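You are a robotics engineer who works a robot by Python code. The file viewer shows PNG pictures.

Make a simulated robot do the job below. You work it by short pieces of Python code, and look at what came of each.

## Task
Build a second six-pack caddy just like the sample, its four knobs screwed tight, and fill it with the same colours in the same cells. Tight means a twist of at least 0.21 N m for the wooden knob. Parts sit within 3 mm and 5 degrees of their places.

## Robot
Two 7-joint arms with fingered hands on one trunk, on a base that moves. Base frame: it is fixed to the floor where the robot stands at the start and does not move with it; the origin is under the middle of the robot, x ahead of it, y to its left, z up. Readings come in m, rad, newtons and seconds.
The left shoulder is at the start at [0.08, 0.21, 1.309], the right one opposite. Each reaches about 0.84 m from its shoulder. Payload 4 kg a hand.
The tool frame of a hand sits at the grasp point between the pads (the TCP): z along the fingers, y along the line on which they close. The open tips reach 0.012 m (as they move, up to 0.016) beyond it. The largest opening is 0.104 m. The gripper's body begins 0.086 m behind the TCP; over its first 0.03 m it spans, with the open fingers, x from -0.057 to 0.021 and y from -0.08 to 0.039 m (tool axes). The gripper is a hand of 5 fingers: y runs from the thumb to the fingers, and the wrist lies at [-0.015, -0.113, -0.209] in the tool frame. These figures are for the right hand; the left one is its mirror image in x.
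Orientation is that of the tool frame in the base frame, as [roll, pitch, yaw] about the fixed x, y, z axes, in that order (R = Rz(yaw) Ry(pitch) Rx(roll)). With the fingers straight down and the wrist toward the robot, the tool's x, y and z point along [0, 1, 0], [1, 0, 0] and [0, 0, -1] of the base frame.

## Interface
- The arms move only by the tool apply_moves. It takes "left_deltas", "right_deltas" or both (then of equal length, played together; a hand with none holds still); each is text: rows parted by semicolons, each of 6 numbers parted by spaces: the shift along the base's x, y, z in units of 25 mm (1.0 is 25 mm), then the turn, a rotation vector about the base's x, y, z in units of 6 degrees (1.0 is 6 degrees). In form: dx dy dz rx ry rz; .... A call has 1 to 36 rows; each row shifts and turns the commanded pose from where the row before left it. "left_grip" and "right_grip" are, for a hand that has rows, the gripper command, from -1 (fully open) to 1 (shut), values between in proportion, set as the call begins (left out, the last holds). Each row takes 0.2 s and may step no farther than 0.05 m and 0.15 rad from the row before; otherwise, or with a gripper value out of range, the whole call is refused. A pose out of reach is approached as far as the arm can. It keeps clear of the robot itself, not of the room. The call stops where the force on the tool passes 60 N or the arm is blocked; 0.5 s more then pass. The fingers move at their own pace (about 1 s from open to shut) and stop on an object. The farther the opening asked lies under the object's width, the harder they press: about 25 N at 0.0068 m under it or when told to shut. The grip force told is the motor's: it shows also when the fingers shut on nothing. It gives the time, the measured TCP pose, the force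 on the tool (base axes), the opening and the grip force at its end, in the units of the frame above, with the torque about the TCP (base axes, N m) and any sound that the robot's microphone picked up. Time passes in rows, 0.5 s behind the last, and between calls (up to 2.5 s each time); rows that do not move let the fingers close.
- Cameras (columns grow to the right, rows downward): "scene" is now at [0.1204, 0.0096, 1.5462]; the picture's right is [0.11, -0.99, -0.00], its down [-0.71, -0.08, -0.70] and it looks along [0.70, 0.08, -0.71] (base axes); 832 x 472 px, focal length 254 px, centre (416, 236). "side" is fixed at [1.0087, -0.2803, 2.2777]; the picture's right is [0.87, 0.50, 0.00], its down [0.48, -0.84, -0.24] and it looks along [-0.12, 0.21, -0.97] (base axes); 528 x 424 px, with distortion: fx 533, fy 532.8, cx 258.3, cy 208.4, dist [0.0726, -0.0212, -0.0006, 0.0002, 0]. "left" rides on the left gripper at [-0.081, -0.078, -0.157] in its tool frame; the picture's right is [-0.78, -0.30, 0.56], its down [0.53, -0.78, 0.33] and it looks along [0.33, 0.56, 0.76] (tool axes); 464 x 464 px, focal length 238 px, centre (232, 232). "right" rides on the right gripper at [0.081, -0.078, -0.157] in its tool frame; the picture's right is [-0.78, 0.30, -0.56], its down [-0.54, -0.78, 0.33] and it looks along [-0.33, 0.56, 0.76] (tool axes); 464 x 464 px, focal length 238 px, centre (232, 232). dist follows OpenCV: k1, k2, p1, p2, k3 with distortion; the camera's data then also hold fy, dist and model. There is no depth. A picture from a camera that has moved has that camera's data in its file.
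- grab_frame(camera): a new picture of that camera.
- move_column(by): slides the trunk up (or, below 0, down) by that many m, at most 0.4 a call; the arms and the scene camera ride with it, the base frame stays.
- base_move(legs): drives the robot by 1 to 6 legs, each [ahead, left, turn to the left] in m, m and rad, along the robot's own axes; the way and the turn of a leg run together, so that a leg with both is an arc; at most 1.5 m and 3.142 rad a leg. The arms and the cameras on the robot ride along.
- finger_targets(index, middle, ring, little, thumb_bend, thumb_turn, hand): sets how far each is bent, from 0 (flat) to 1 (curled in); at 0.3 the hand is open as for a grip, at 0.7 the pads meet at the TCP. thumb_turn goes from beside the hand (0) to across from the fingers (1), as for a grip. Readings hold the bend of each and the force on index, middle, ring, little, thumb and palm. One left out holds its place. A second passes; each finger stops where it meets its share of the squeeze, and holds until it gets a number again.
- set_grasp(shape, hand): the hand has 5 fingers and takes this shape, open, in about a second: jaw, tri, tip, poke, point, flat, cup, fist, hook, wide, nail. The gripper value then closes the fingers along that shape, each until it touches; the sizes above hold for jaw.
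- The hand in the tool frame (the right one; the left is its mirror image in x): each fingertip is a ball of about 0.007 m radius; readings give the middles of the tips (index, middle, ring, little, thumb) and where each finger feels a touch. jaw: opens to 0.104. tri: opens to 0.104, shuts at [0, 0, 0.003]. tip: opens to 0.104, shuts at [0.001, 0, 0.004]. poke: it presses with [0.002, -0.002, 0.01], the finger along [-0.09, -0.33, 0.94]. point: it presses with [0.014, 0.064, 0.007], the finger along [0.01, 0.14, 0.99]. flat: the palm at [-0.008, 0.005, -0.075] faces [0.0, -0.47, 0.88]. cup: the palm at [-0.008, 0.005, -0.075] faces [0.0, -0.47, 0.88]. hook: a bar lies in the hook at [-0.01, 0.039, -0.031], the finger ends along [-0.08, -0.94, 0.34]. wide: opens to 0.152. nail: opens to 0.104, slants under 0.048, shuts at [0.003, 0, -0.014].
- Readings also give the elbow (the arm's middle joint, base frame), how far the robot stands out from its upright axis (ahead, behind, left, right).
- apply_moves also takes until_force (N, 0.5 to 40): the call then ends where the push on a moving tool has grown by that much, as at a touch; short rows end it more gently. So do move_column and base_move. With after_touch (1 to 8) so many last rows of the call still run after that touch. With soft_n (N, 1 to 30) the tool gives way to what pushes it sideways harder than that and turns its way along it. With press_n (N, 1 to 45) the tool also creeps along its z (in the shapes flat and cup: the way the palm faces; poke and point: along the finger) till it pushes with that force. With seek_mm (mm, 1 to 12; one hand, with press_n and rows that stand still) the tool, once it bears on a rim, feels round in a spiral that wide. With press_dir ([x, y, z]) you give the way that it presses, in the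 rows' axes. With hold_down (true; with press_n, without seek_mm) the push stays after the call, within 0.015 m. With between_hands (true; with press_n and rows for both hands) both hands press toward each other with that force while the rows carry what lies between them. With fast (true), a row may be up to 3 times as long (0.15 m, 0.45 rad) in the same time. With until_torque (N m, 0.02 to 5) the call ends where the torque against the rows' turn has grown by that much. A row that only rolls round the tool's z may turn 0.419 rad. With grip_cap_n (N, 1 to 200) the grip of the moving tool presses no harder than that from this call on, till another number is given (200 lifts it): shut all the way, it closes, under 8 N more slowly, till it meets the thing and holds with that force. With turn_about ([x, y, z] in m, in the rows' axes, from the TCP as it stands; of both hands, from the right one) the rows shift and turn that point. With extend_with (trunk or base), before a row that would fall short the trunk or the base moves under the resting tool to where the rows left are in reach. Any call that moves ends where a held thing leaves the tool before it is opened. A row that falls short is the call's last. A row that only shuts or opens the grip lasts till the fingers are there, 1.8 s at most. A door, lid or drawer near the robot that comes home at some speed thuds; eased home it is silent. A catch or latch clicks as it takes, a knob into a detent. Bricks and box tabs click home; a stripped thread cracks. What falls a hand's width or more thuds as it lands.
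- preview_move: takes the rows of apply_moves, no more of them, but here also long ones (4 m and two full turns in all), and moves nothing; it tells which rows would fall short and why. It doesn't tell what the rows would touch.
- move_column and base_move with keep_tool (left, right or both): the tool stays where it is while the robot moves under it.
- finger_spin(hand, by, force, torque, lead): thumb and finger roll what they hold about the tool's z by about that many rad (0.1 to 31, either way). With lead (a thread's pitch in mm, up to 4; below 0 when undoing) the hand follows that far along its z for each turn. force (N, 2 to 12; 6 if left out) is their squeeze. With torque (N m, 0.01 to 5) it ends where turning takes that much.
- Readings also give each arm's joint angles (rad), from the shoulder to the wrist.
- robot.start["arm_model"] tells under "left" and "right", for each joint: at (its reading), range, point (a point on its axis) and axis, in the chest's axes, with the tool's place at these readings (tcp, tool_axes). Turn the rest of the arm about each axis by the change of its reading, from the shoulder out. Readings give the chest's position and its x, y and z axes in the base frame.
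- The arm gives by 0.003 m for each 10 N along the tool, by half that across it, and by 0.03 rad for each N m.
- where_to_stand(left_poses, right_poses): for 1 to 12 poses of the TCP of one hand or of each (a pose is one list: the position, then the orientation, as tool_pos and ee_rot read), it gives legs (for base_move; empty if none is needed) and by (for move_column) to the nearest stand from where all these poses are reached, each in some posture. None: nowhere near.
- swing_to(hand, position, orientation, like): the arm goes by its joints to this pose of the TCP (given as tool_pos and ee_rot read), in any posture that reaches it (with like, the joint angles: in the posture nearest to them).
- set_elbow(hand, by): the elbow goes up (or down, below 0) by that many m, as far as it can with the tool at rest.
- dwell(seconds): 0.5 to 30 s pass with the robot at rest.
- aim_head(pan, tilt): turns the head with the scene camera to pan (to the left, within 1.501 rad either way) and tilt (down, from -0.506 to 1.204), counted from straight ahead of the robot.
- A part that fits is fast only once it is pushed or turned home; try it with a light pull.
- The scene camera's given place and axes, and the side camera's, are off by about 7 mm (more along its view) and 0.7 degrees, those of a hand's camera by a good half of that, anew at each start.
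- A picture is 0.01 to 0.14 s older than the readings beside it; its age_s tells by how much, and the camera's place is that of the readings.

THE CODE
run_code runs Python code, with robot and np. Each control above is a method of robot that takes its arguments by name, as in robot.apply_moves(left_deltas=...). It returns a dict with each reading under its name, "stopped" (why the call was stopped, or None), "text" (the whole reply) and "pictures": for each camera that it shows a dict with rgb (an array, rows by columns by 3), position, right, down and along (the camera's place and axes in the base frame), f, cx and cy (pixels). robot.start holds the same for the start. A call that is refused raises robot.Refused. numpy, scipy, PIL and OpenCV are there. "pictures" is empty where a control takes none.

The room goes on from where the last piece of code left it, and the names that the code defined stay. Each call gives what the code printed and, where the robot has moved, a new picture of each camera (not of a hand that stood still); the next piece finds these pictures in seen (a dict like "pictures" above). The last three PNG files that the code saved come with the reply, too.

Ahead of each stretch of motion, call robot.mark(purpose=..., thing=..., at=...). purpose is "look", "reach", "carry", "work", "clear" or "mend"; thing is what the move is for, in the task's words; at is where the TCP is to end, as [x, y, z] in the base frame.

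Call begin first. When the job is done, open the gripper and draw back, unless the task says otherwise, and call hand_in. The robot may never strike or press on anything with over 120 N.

Request:
begin()

```text
The code runs in /workdir/runs/start0.
t: 0.0
left_tool_pos: [0.4717, 0.2064, 1.1105]
left_ee_rot: [-3.139, 0.001, 1.572]
left_ft_force: [0.0, -0.2, 0.6]
left_torque: [-0.02, 0.03, 0.0]
left_finger_gap: 0.1036
left_grip_force: 0.0
left_shape: jaw
left_bend: [0.3, 0.3, 0.3, 0.3, 0.3, 0.97]
left_finger forces: [0.0, 0.1, 0.0, 0.1, 0.1, 0.1]
left_fingertips: [[-0.0062, 0.0573, 0.0039], [0.0105, 0.0588, 0.004], [0.0275, 0.0601, 0.0003], [0.0429, 0.0564, -0.0188], [0.0001, -0.0594, 0.0019]]
left_joint angles: [0.068, 0.588, -0.035, 2.056, 0.042, -1.995, -0.002]
left_elbow: [0.2304, 0.2207, 1.0507]
right_tool_pos: [0.531, -0.2245, 1.1267]
right_ee_rot: [-3.141, -0.001, 1.569]
right_ft_force: [0.0, -0.9, -0.3]
right_torque: [0.01, -0.01, 0.03]
right_finger_gap: 0.1036
right_grip_force: 0.0
right_shape: jaw
right_bend: [0.3, 0.3, 0.3, 0.3, 0.3, 0.97]
right_finger forces: [0.0, 0.1, 0.0, 0.0, 0.1, 0.0]
right_fingertips: [[0.006, 0.0574, 0.0038], [-0.0111, 0.0586, 0.0049], [-0.0277, 0.0591, 0.0003], [-0.0429, 0.0569, -0.0193], [-0.0004, -0.0582, 0.0021]]
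right_joint angles: [0.204, 0.75, -0.148, 1.82, 0.147, -1.908, 0.037]
right_elbow: [0.2688, -0.2487, 1.0756]
trunk travel left (down, up): [-0.684, 0.156]
robot x, y, heading: [-0.0028, 0.0028, -0.001]
stands out: [0.607, 0.27, 0.279, 0.302]
chest position: [0.0045, -0.0001, 1.3089]
chest axes: [[1.0, 0.0, -0.0026], [0.0, 1.0, 0.0001], [0.0026, -0.0001, 1.0]]
head pan, tilt: [0.112, 0.791]
at 0 s; pictures: scene, right, left, side
```

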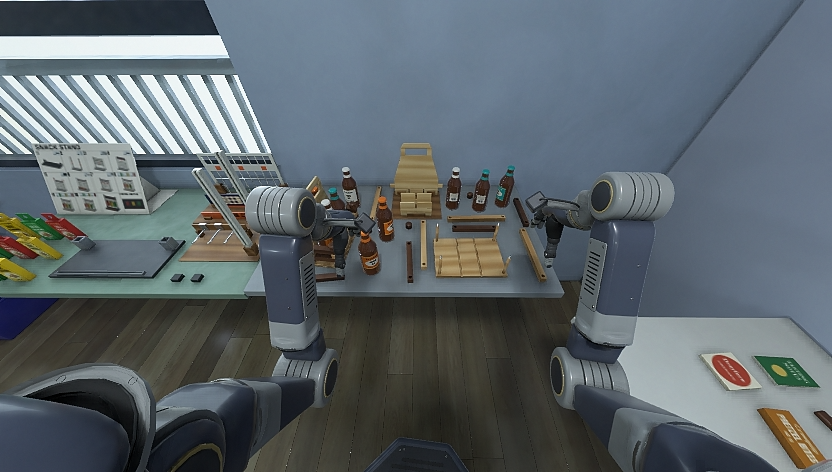

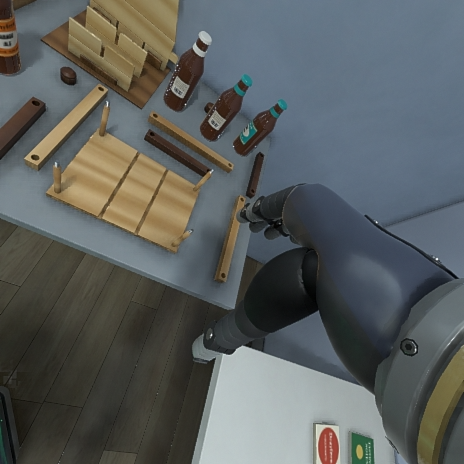

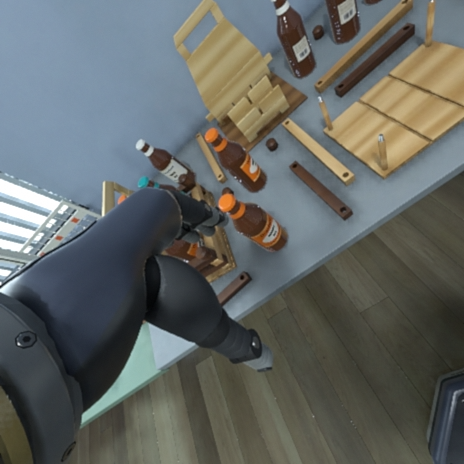

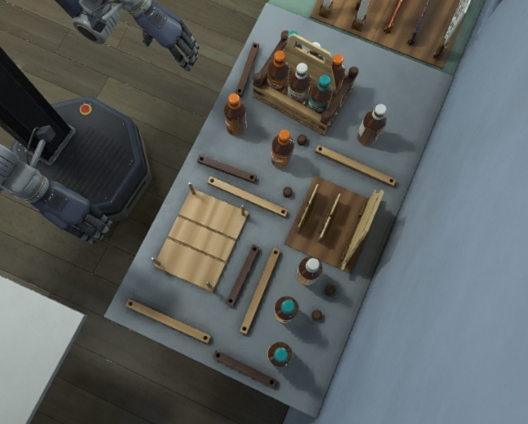

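```python
import numpy as np, cv2, os, json
from PIL import Image
print(robot.start.keys())
P=robot.start['pictures']
for k,v in P.items():
    print(k,{a:(b if a!='rgb' else b.shape) for a,b in v.items()})
print(robot.start['arm_model'])
def crop(p,x0,y0,x1,y1,s,name):
    im=p['rgb'] if isinstance(p,dict) else p
    c=cv2.resize(im[y0:y1,x0:x1],None,fx=s,fy=s,interpolation=cv2.INTER_CUBIC)
    Image.fromarray(c).save(name)
crop(P['side'],90,0,460,424,3,'a.png')
crop(P['scene'],230,130,580,310,4,'b.png')
crop(P['side'],220,10,400,160,7,'c.png')
```

```text
dict_keys(['stopped', 'text', 't', 'left_tool_pos', 'left_ee_rot', 'left_ft_force', 'left_torque', 'left_finger_gap', 'left_grip_force', 'left_shape', 'left_bend', 'left_finger forces', 'left_fingertips', 'left_joint angles', 'left_elbow', 'right_tool_pos', 'right_ee_rot', 'right_ft_force', 'right_torque', 'right_finger_gap', 'right_grip_force', 'right_shape', 'right_bend', 'right_finger forces', 'right_fingertips', 'right_joint angles', 'right_elbow', 'trunk travel left (down, up)', 'robot x, y, heading', 'stands out', 'chest position', 'chest axes', 'head pan, tilt', 'pictures', 'arm_model'])
scene {'position': array([0.1204, 0.0096, 1.5462]), 'right': array([ 1.123e-01, -9.937e-01, -4.000e-04]), 'down': array([-0.7079, -0.0797, -0.7018]), 'along': array([ 0.6973,  0.0791, -0.7124]), 'f': 253.6, 'cx': 416.0, 'cy': 236.0, 'age_s': 0.05, 'rgb': (472, 832, 3)}
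right {'position': array([ 0.4525, -0.1424,  1.2853]), 'right': array([ 0.296 , -0.7775,  0.555 ]), 'down': array([-0.778 , -0.5332, -0.3322]), 'along': array([ 0.5541, -0.3335, -0.7627]), 'f': 237.8, 'cx': 232.0, 'cy': 232.0, 'age_s': 0.022, 'rgb': (464, 464, 3)}
left {'position': array([0.3941, 0.1235, 1.2682]), 'right': array([-0.2975, -0.7758, -0.5565]), 'down': array([-0.7774,  0.5352, -0.3305]), 'along': array([ 0.5542,  0.3343, -0.7623]), 'f': 237.8, 'cx': 232.0, 'cy': 232.0, 'age_s': 0.022, 'rgb': (464, 464, 3)}
side {'position': array([ 1.0087, -0.2803,  2.2777]), 'right': array([0.8679, 0.4968, 0.    ]), 'down': array([ 0.4819, -0.8417, -0.2435]), 'along': array([-0.121 ,  0.2113, -0.9699]), 'f': 533.0, 'cx': 258.3, 'cy': 208.4, 'fy': 532.8, 'dist': array([ 0.0726, -0.0212, -0.0006,  0.0002,  0.    ]), 'model': 'radial', 'age_s': 0.06, 'rgb': (424, 528, 3)}
{'left': {'at': [0.06807, 0.58835, -0.03578, 2.05513, 0.04276, -1.99543, -0.00087], 'range': [[-1.8675, 1.8675], [-1.15192, 2.16421], [-2.56563, 2.56563], [0.03491, 2.56563], [-2.86234, 2.86234], [-2.00713, 2.00713], [-3.00197, 3.00197]], 'point': [[0.0764, 0.2101, 0.0703], [0.0766, 0.2101, 0.0003], [0.1266, 0.2135, -0.0745], [0.2267, 0.221, -0.26], [0.2548, 0.2202, -0.166], [0.3519, 0.2204, 0.0134], [0.3943, 0.2204, -0.0424]], 'axis': [[-0.0026, 0.0001, 1.0], [0.068, -0.9977, 0.0003], [-0.5558, -0.0377, 0.8304], [0.0384, -0.9991, -0.0196], [-0.476, -0.001, -0.8794], [0.0008, -1.0, 0.0007], [-0.6052, 0.0, 0.7961]], 'slides': [False, False, False, False, False, False, False], 'tcp': [0.4663, 0.2054, -0.1954], 'tool_axes': [[-0.0001, 1.0, -0.0001], [1.0, 0.0001, 0.0042], [0.0042, -0.0001, -1.0]]}, 'right': {'at': [0.20455, 0.74962, -0.14905, 1.81968, 0.14678, -1.90852, 0.0363], 'range': [[-1.8675, 1.8675], [-1.15192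, 2.16421], [-2.56563, 2.56563], [0.03491, 2.56563], [-2.86234, 2.86234], [-2.00713, 2.00713], [-3.00197, 3.00197]], 'point': [[0.0764, -0.2099, 0.0703], [0.0766, -0.2099, 0.0003], [0.1368, -0.2223, -0.0654], [0.2625, -0.2514, -0.2322], [0.2987, -0.2456, -0.1413], [0.4108, -0.2389, 0.029], [0.4532, -0.2389, -0.0267]], 'axis': [[0.0026, -0.0001, -1.0], [-0.2031, -0.9792, -0.0004], [0.6691, -0.1385, -0.7301], [-0.0947, -0.9904, 0.1011], [0.5496, 0.0326, 0.8348], [0.0277, -0.9994, 0.0209], [0.6057, 0.0002, -0.7957]], 'slides': [False, False, False, False, False, False, False], 'tcp': [0.5253, -0.2238, -0.1796], 'tool_axes': [[0.0012, 1.0, 0.0011], [1.0, -0.0012, 0.0049], [0.0049, 0.0011, -1.0]]}}
at 0 s; pictures: a.png, b.png, c.png
```

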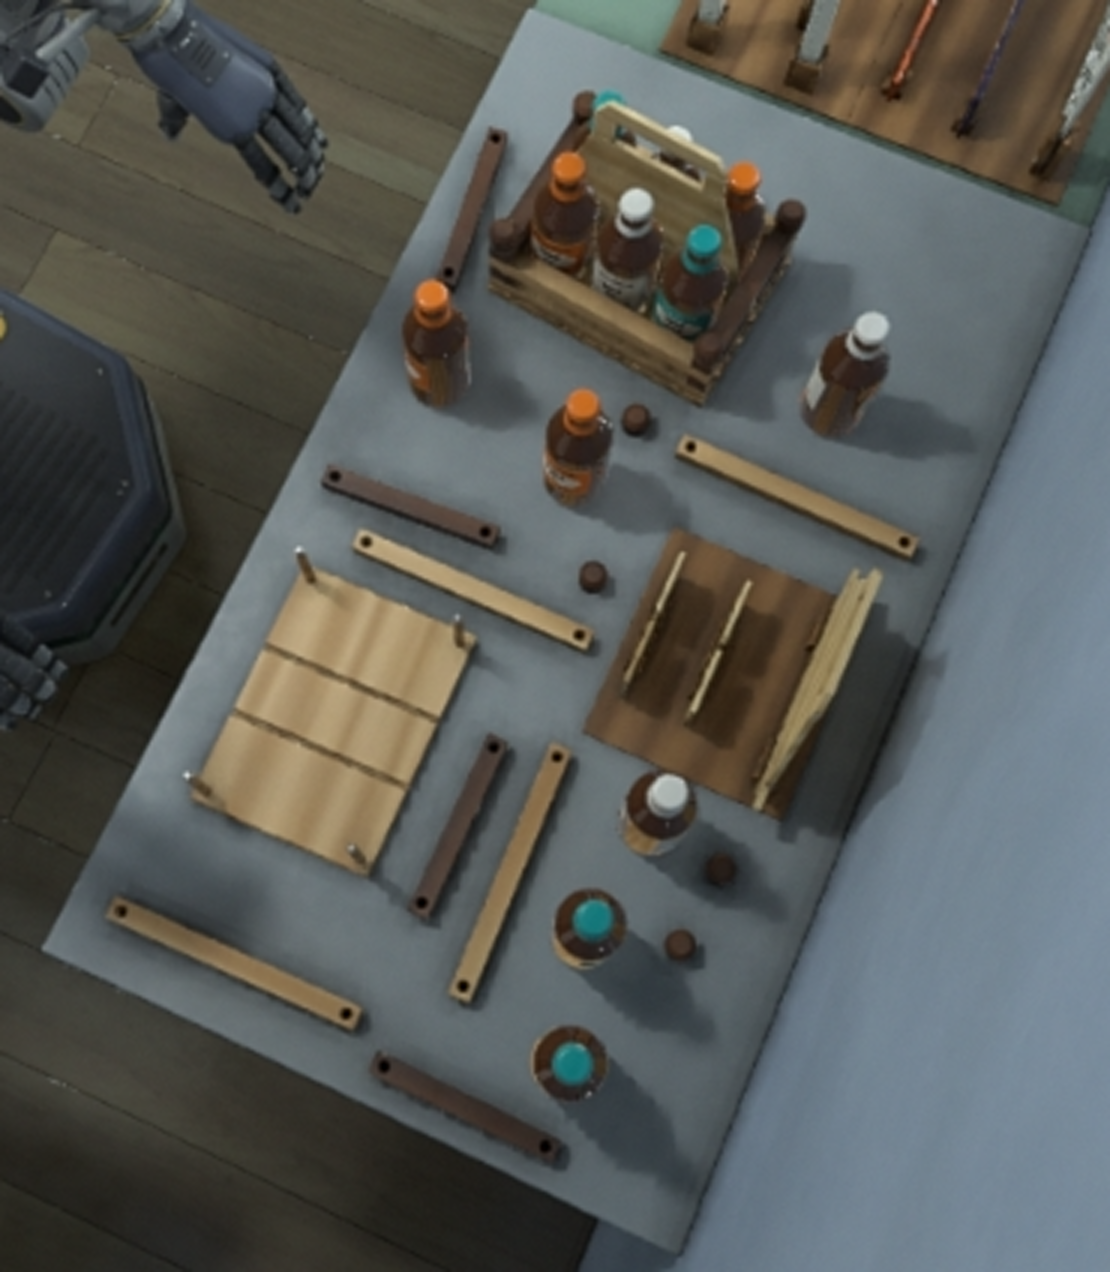

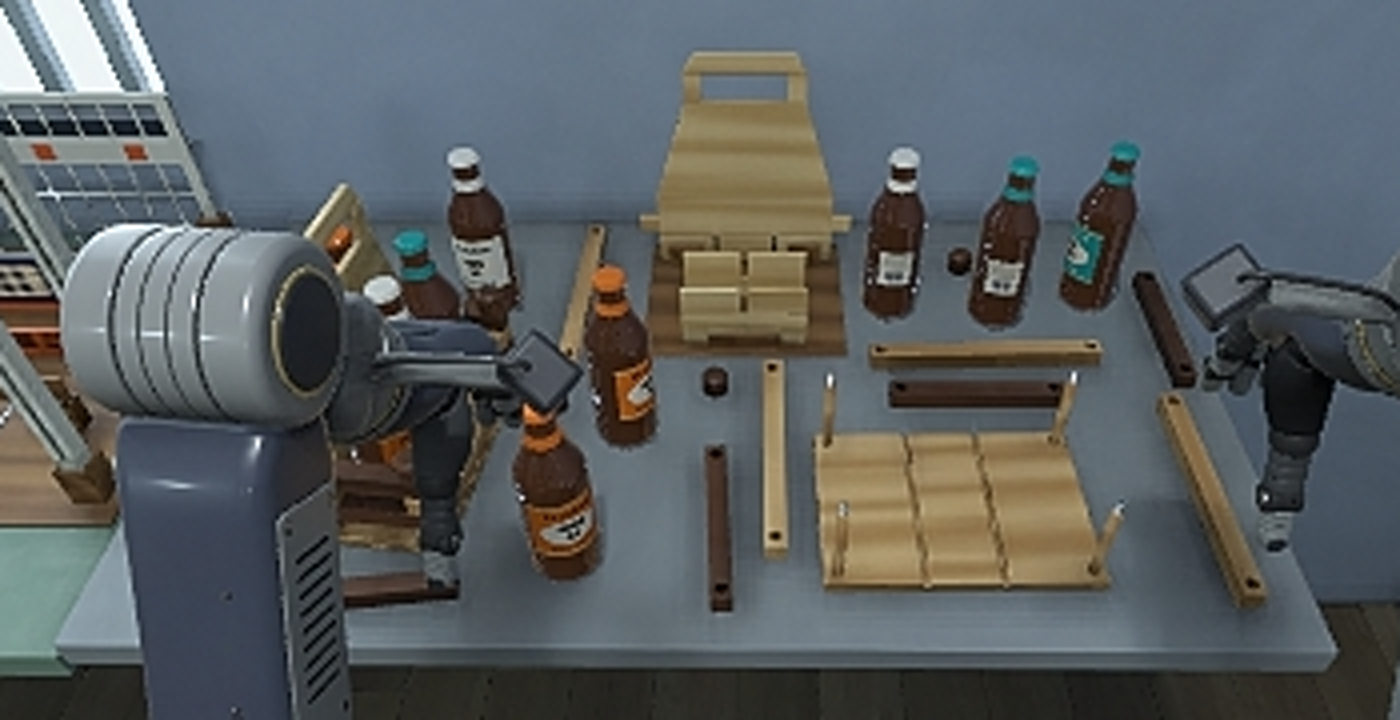

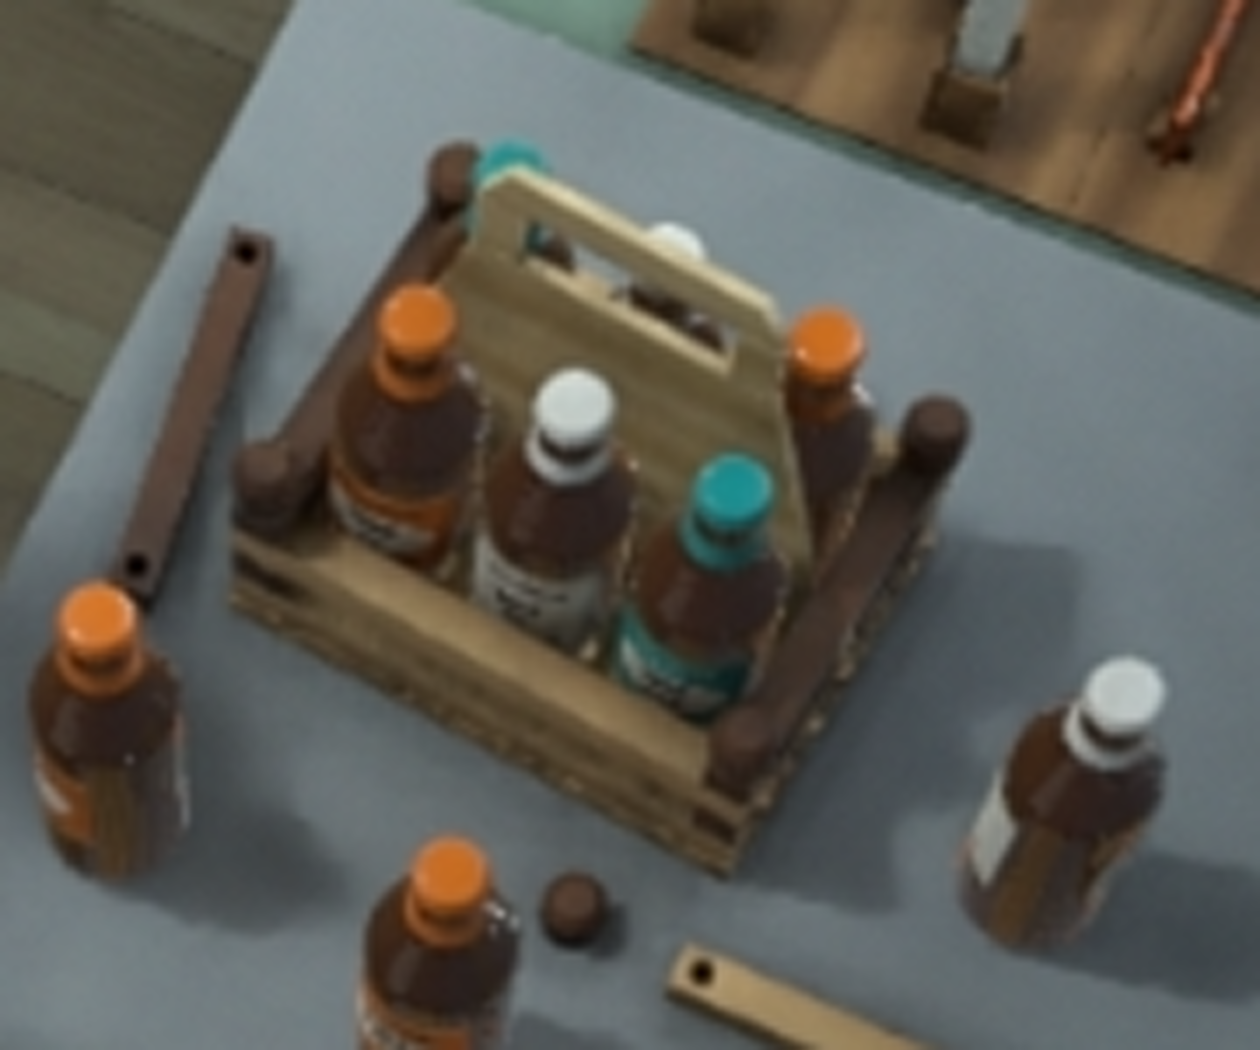

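```python
def ray(p,u,v):
    if 'dist' in p:
        K=np.array([[p['f'],0,p['cx']],[0,p['fy'],p['cy']],[0,0,1]])
        xy=cv2.undistortPoints(np.array([[[u,v]]],float),K,np.array(p['dist']))[0,0]
    else:
        xy=[(u-p['cx'])/p['f'],(v-p['cy'])/p['f']]
    d=xy[0]*np.array(p['right'])+xy[1]*np.array(p['down'])+np.array(p['along'])
    return np.array(p['position'],float),d/np.linalg.norm(d)
def proj(p,X):
    X=np.asarray(X,float); d=X-np.array(p['position'])
    x=d@p['right'];y=d@p['down'];z=d@p['along']
    x=x/z;y=y/z
    if 'dist' in p:
        k1,k2,p1,p2,k3=p['dist'];r2=x*x+y*y;f=1+k1*r2+k2*r2*r2+k3*r2**3
        x,y=x*f+2*p1*x*y+p2*(r2+2*x*x),y*f+p1*(r2+2*y*y)+2*p2*x*y
        return np.stack([p['f']*x+p['cx'],p['fy']*y+p['cy']],-1)
    return np.stack([p['f']*x+p['cx'],p['f']*y+p['cy']],-1)
def onz(p,u,v,z):
    o,d=ray(p,u,v);return o+d*(z-o[2])/d[2]
def tri(obs):
    A=np.zeros((3,3));b=np.zeros(3)
    for p,u,v in obs:
        o,d=ray(p,u,v);M=np.eye(3)-np.outer(d,d);A+=M;b+=M@o
    X=np.linalg.solve(A,b)
    return X,[np.round(proj(p,X)-[u,v],1) for p,u,v in obs]
def cropg(p,x0,y0,x1,y1,s,name,step=10,pts=None,gain=1.0):
    im=p['rgb'] if isinstance(p,dict) else p
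    c=cv2.resize(im[y0:y1,x0:x1],None,fx=s,fy=s,interpolation=cv2.INTER_CUBIC)
    if gain!=1: c=(255*(c/255.)**(1/gain)).astype(np.uint8)
    c=np.ascontiguousarray(c)
    if step:
      for x in range((x0//step+1)*step,x1,step):
        X=int((x-x0+.5)*s);cv2.line(c,(X,0),(X,8),(255,255,0),1);cv2.putText(c,str(x),(X-12,20),0,.4,(255,255,0),1)
      for y in range((y0//step+1)*step,y1,step):
        Y=int((y-y0+.5)*s);cv2.line(c,(0,Y),(8,Y),(255,255,0),1);cv2.putText(c,str(y),(10,Y+4),0,.4,(255,255,0),1)
    if pts is not None:
        for q in pts:
            cv2.circle(c,(int((q[0]-x0+.5)*s),int((q[1]-y0+.5)*s)),2,(255,0,0),-1)
    Image.fromarray(c).save(name)
np.set_printoptions(precision=4,suppress=True)
cropg(P['right'],0,0,300,300,4,'a.png',20)
cropg(P['left'],90,0,464,330,3.5,'b.png',20)
cropg(P['scene'],375,135,465,230,12,'c.png',10)
```

```text
at 0 s; pictures: a.png, b.png, c.png
```

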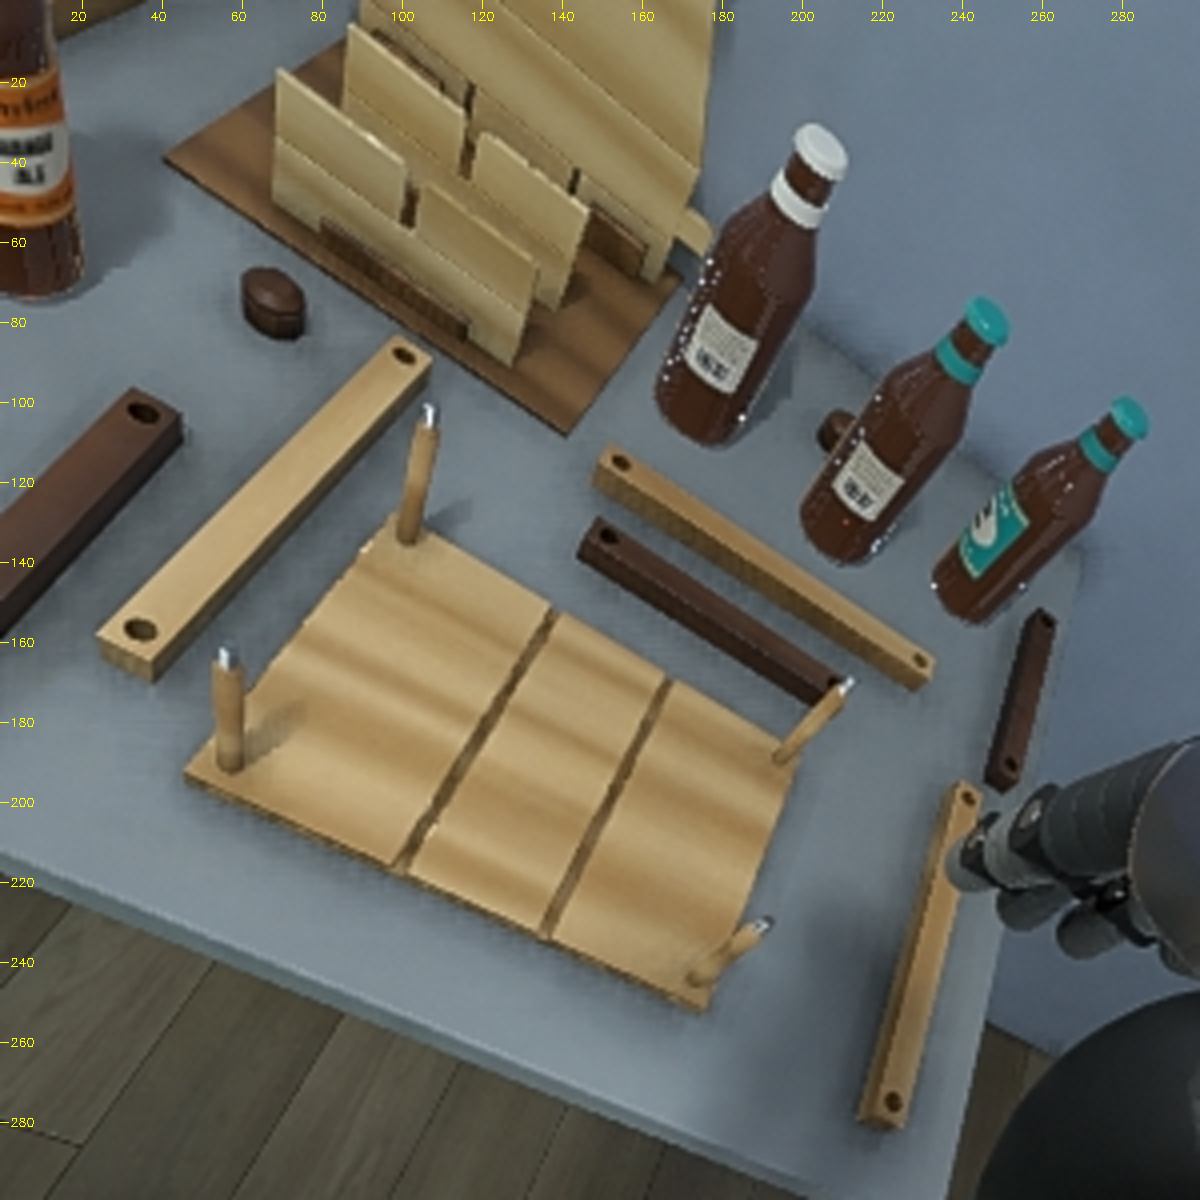

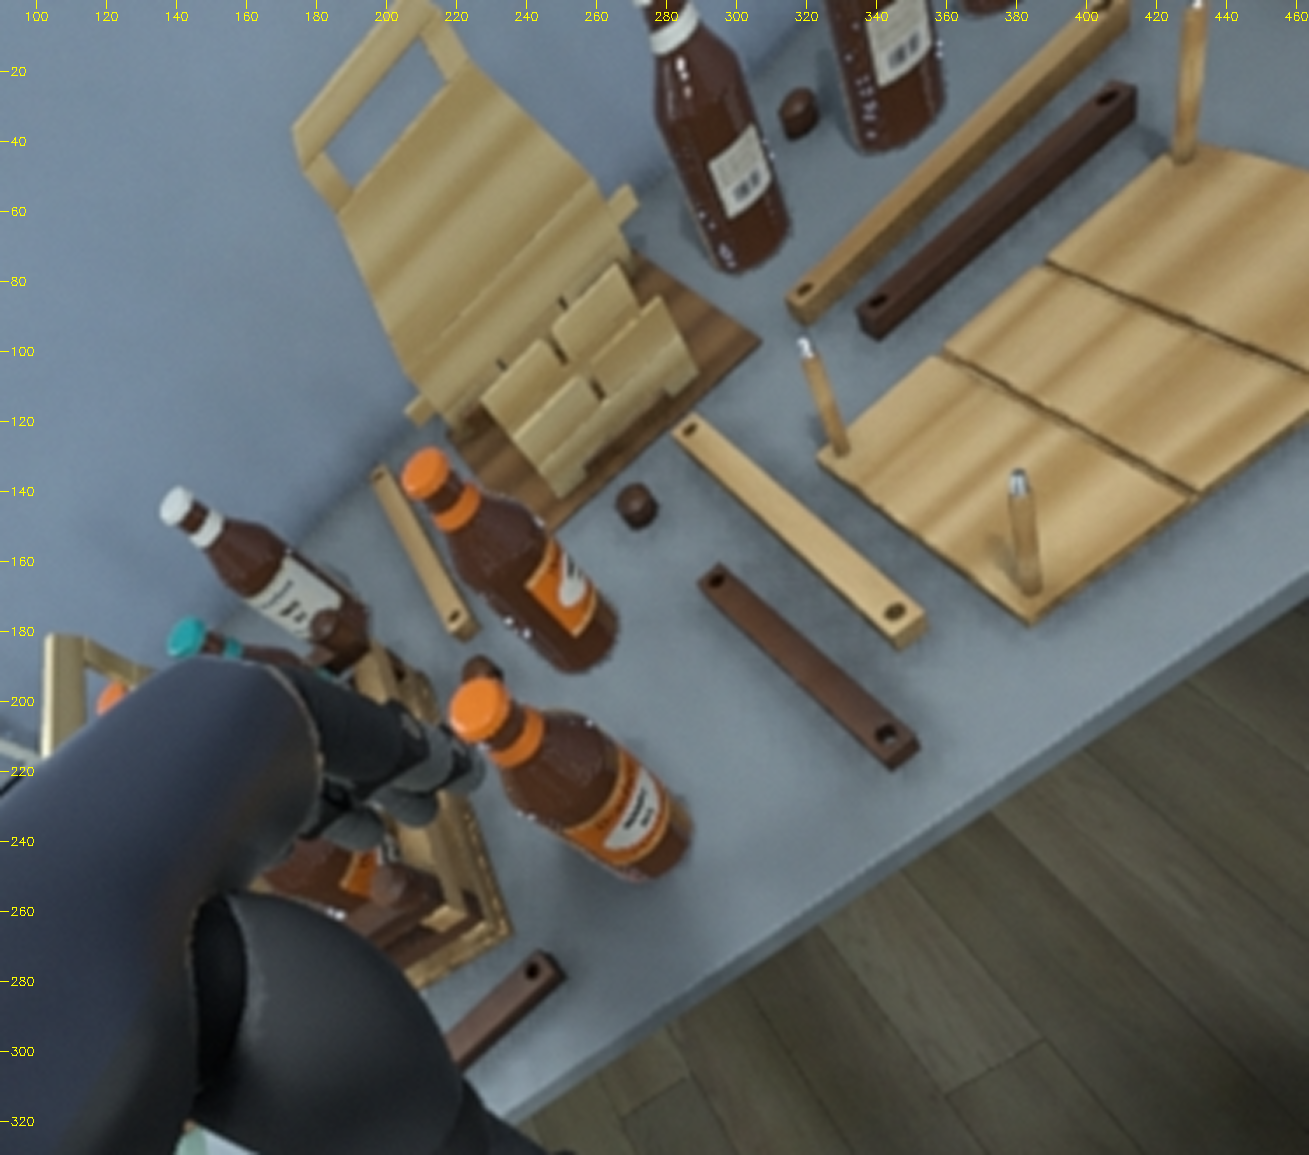

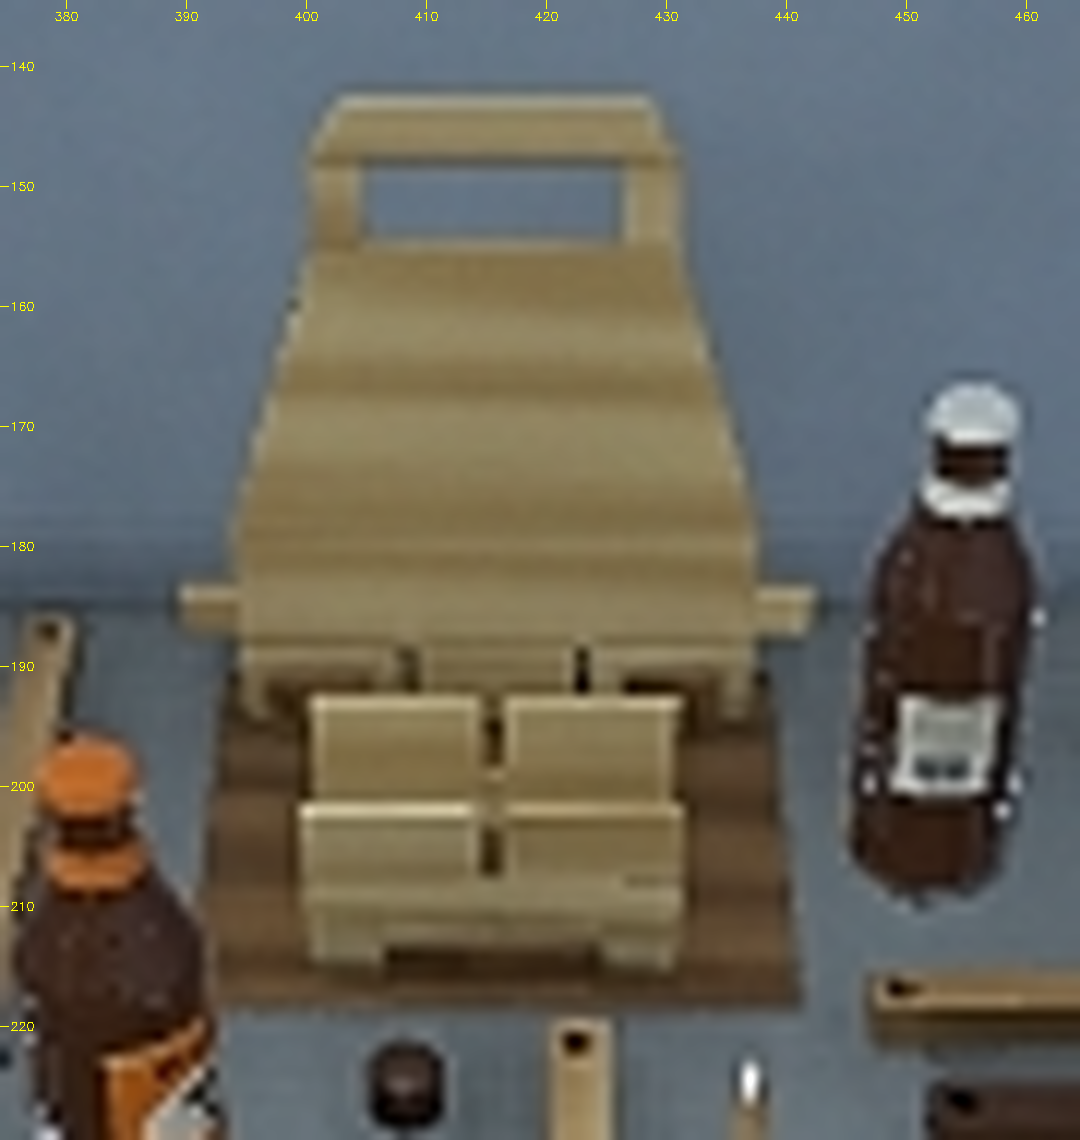

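```python
def grab(cam,n=6):
    ims=[]
    for i in range(n):
        r=robot.grab_frame(camera=cam); p=r['pictures'][cam]; ims.append(p['rgb'].astype(np.float32))
    p=dict(p); p['rgb']=np.clip(np.mean(ims,0)+.5,0,255).astype(np.uint8); p['sd']=float(np.std(ims,0).mean())
    p['reading']={k:v for k,v in r.items() if k not in('pictures','text')}
    return p
A={c:grab(c) for c in ['scene','side','left','right']}
for c in A: print(c,A[c]['sd'],A[c]['position'],A[c]['reading'].get('t'))
print(A['left']['reading'].keys())
cropg(A['scene'],400,190,560,300,8,'a.png',10)
cropg(A['side'],115,170,305,400,6,'b.png',10)
cropg(A['side'],180,20,410,210,6,'c.png',10)
```

```text
scene 0.6619253754615784 [0.1204 0.0096 1.5462] None
side 0.6629459857940674 [ 1.0087 -0.2803  2.2777] None
left 6.224499225616455 [0.3941 0.1235 1.2682] None
right 4.660645961761475 [ 0.4525 -0.1424  1.2853] None
dict_keys(['stopped', 'taken'])
at 0 s; pictures: a.png, b.png, c.png
```

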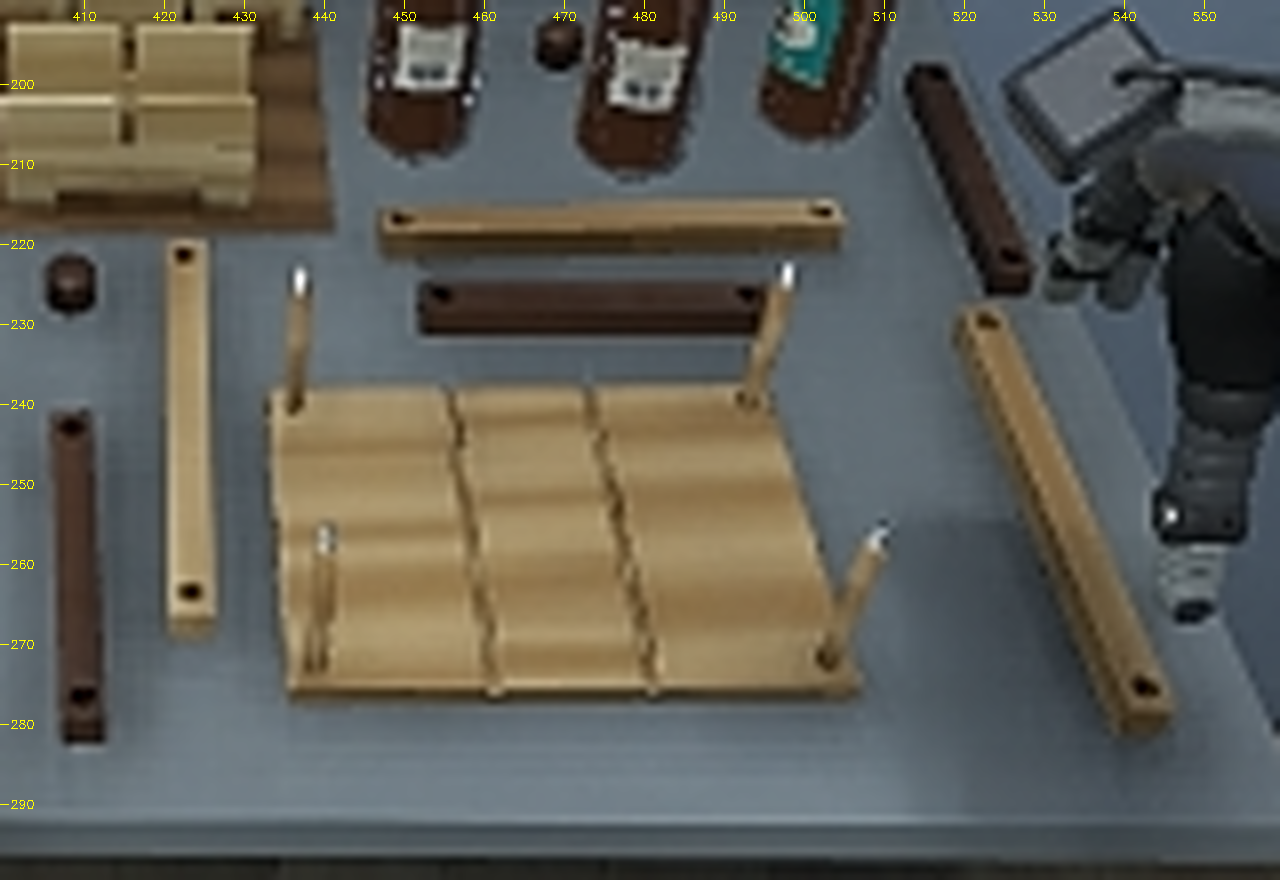

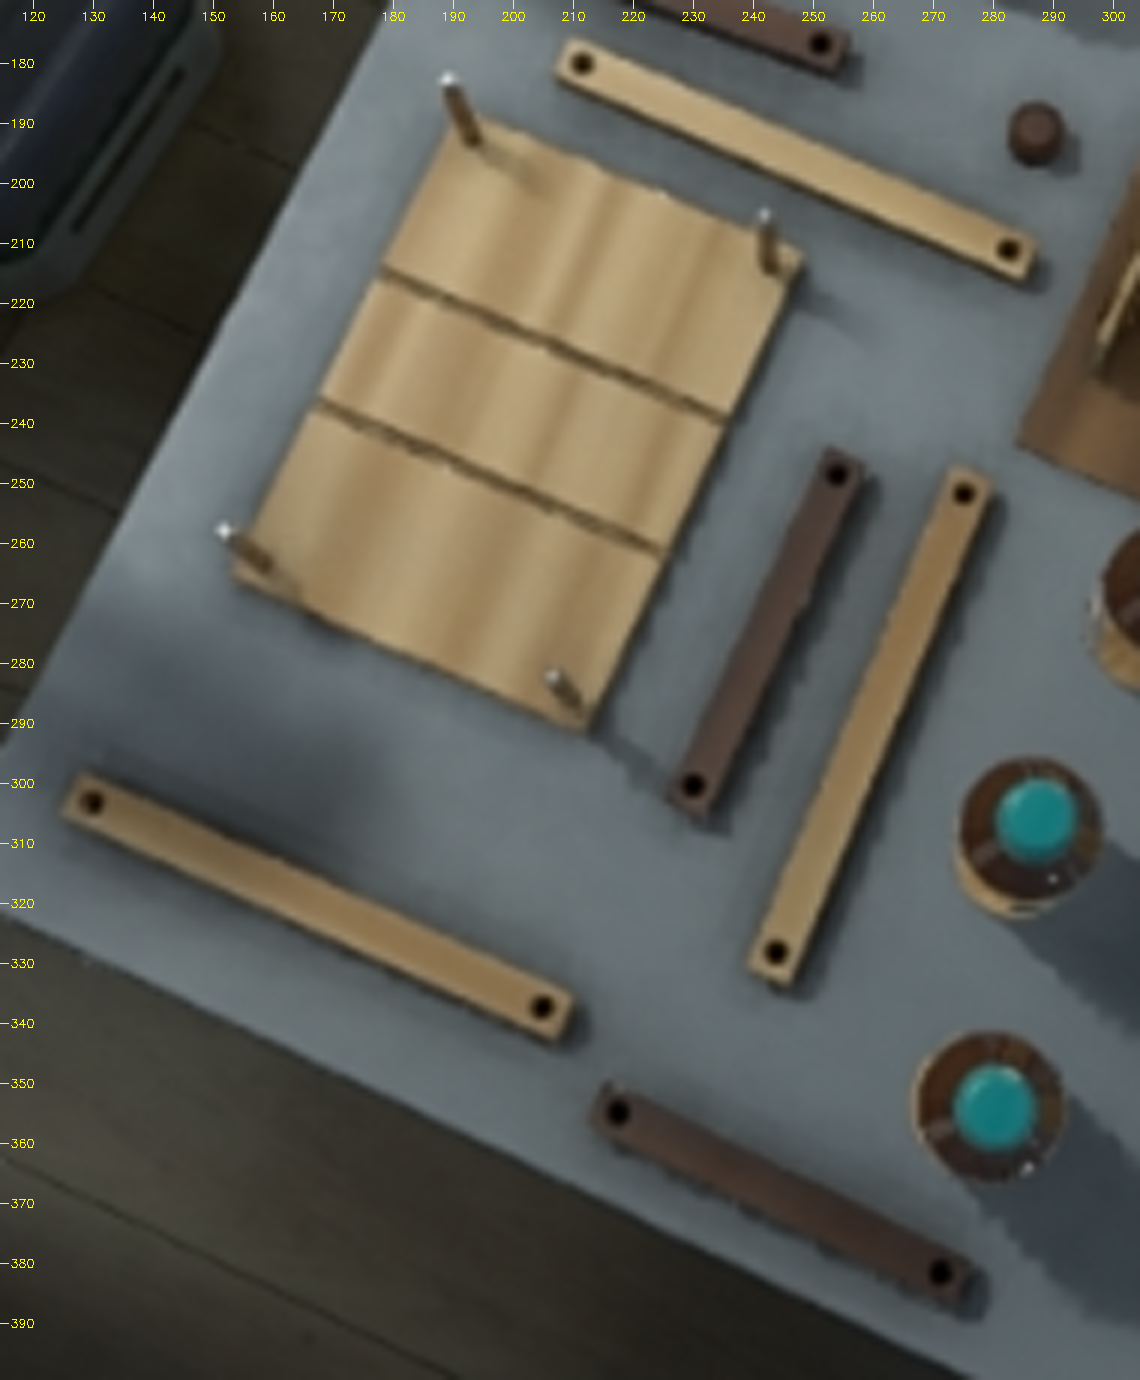

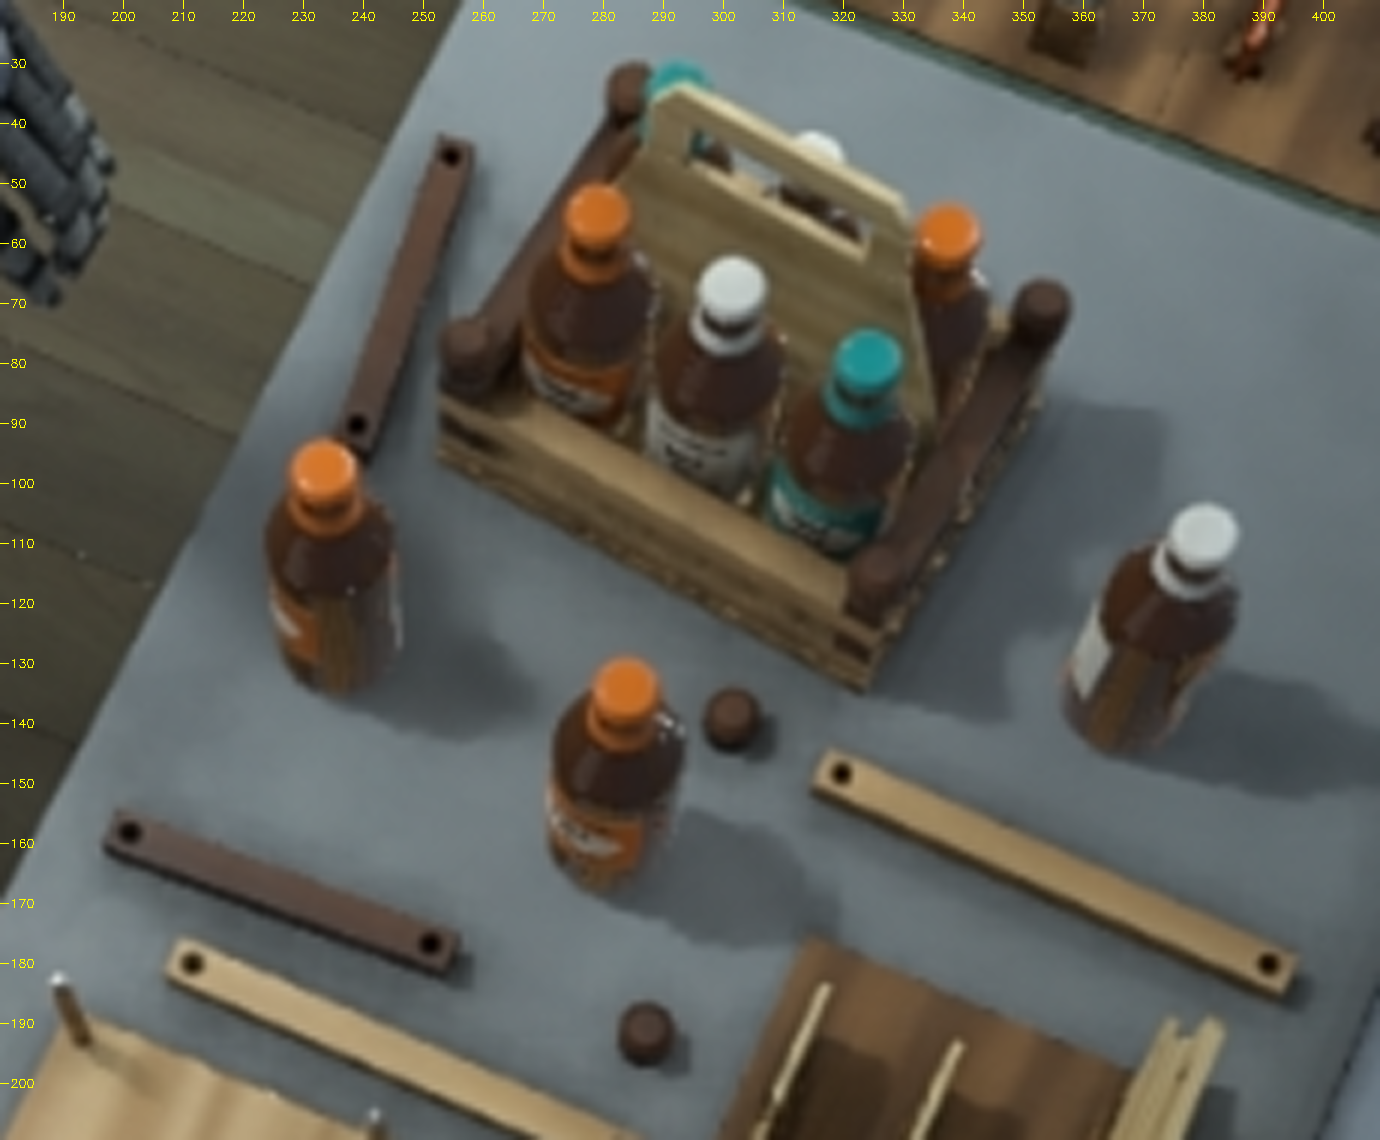

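```python
def dark(p,u,v,r=3,show=False):
    g=p['rgb'].astype(float).mean(2); s=8
    for it in range(3):
        R=r+1
        sub=cv2.getRectSubPix(g.astype(np.float32),(2*R+1,2*R+1),(float(u),float(v)))
        big=cv2.resize(sub,None,fx=s,fy=s,interpolation=cv2.INTER_CUBIC)
        yy,xx=np.mgrid[:big.shape[0],:big.shape[1]]; xx=(xx+.5)/s-.5-R; yy=(yy+.5)/s-.5-R
        rr=np.hypot(xx,yy); m=rr<=r
        lo=big[m].min(); hi=np.percentile(big[m],75)
        w=np.clip((lo+.55*(hi-lo))-big,0,None)*m
        u+= (w*xx).sum()/w.sum(); v+=(w*yy).sum()/w.sum()
    return float(u),float(v)
O={
'L1n':dict(side=(211.5,180),scene=(423.3,263.3),right=(34.7,156.7),left=(345.5,174.2)),
'L1f':dict(side=(282.5,211),scene=(422.4,221.2),right=(100.4,88.2),left=(286.5,122.3)),
'L2l':dict(side=(275,251.7),scene=(449.5,216.8),right=(154.7,115),left=(319.5,82.2)),
'L2r':dict(side=(243.7,328),scene=(502,215.8),right=(229.5,164.6)),
'L3n':dict(side=(130,303),scene=(542.6,275.2),right=(222.7,275)),
'L3f':dict(side=(204.8,337.3),scene=(522.8,229.5),right=(241.3,199)),
'L4n':dict(side=(319.6,148.3),left=(219.2,176)),
'L4f':dict(side=(390.7,180),scene=(378.4,187),left=(197.6,135.8)),
'D1n':dict(side=(201,158),scene=(409.8,276.3),left=(343,209.3)),
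'D1f':dict(side=(251,176.7),scene=(408.4,242.6),right=(35.4,102.5),left=(294.2,165.3)),
'D2l':dict(side=(254,248.5),scene=(454.6,226.2),right=(151.4,133.3),left=(340.3,85.7)),
'D2r':dict(side=(230,300.3),scene=(492.8,226),left=(405.6,27.5)),
'D3n':dict(side=(217.4,354.8),scene=(525.8,221.4),right=(252,190.6)),
'D3f':dict(side=(271.2,381.5),right=(261,155)),
'D4r':dict(side=(238.8,90),left=(241.7,277)),
}
for k,o in O.items():
    for c in o:
        o[c]=dark(A[c],*o[c],r=2 if c=='scene' or k in('D3f','L4f','L4n','L2r') and c!='side' else 3)
    X,res=tri([(A[c],*o[c]) for c in o]); print(k,X,dict(zip(o,res)))
cropg(A['right'],20,80,220,270,6,'a.png',10)
cropg(A['left'],280,0,464,190,6,'b.png',10)
```

```text
L1n [0.6728 0.0461 0.8386] {'side': array([ 0.8, -2.3]), 'scene': array([-0. ,  1.7]), 'right': array([3.3, 1.6]), 'left': array([-0.6, -2.9])}
L1f [0.8922 0.0682 0.839 ] {'side': array([ 1.5, -2.5]), 'scene': array([0.5, 1.3]), 'right': array([1.4, 1.8]), 'left': array([-0.3, -2.3])}
L2l [ 0.9312 -0.0425  0.8397] {'side': array([ 1.7, -2.2]), 'scene': array([0.5, 1.6]), 'right': array([1. , 1.4]), 'left': array([-0.7, -2.7])}
L2r [ 0.9594 -0.2613  0.8448] {'side': array([ 1.7, -1.8]), 'scene': array([0.4, 0.8]), 'right': array([1.8, 0.4])}
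L3n [ 0.6658 -0.3563  0.8435] {'side': array([ 1.1, -1.1]), 'scene': array([0. , 1.1]), 'right': array([ 2.2, -0.2])}
L3f [ 0.8835 -0.3318  0.8451] {'side': array([ 1.8, -1.6]), 'scene': array([0.5, 1.1]), 'right': array([ 1.8, -0. ])}
L4n [0.8933 0.2824 0.833 ] {'side': array([ 1. , -1.8]), 'left': array([ 2. , -0.8])}
L4f [1.1122 0.2989 0.8426] {'side': array([ 2. , -3.2]), 'scene': array([0.7, 1.7]), 'left': array([ 0.5, -2.5])}
D1n [0.6144 0.0858 0.8358] {'side': array([ 0.9, -1.4]), 'scene': array([0.3, 1.7]), 'left': array([ 0.2, -3.1])}
D1f [0.7651 0.1109 0.8393] {'side': array([ 1. , -2.5]), 'scene': array([0.1, 1.5]), 'right': array([2.9, 2. ]), 'left': array([-0.2, -2.5])}
D2l [ 0.8765 -0.0639  0.8389] {'side': array([ 1.6, -2.1]), 'scene': array([0.4, 1.4]), 'right': array([1.1, 1.7]), 'left': array([-0.8, -2.6])}
D2r [ 0.8916 -0.2188  0.8381] {'side': array([ 1.6, -1.1]), 'scene': array([0.6, 1.9]), 'left': array([-0.4, -3.6])}
D3n [ 0.9346 -0.3528  0.8452] {'side': array([ 1.9, -1.7]), 'scene': array([0.5, 0.9]), 'right': array([1.6, 0.2])}
D3f [ 1.0863 -0.3412  0.843 ] {'side': array([ 1.6, -1.7]), 'right': array([1.2, 1.4])}
D4r [0.5984 0.3262 0.8284] {'side': array([ 0.8, -2. ]), 'left': array([ 2.7, -1.2])}
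at 0 s; pictures: a.png, b.png
```

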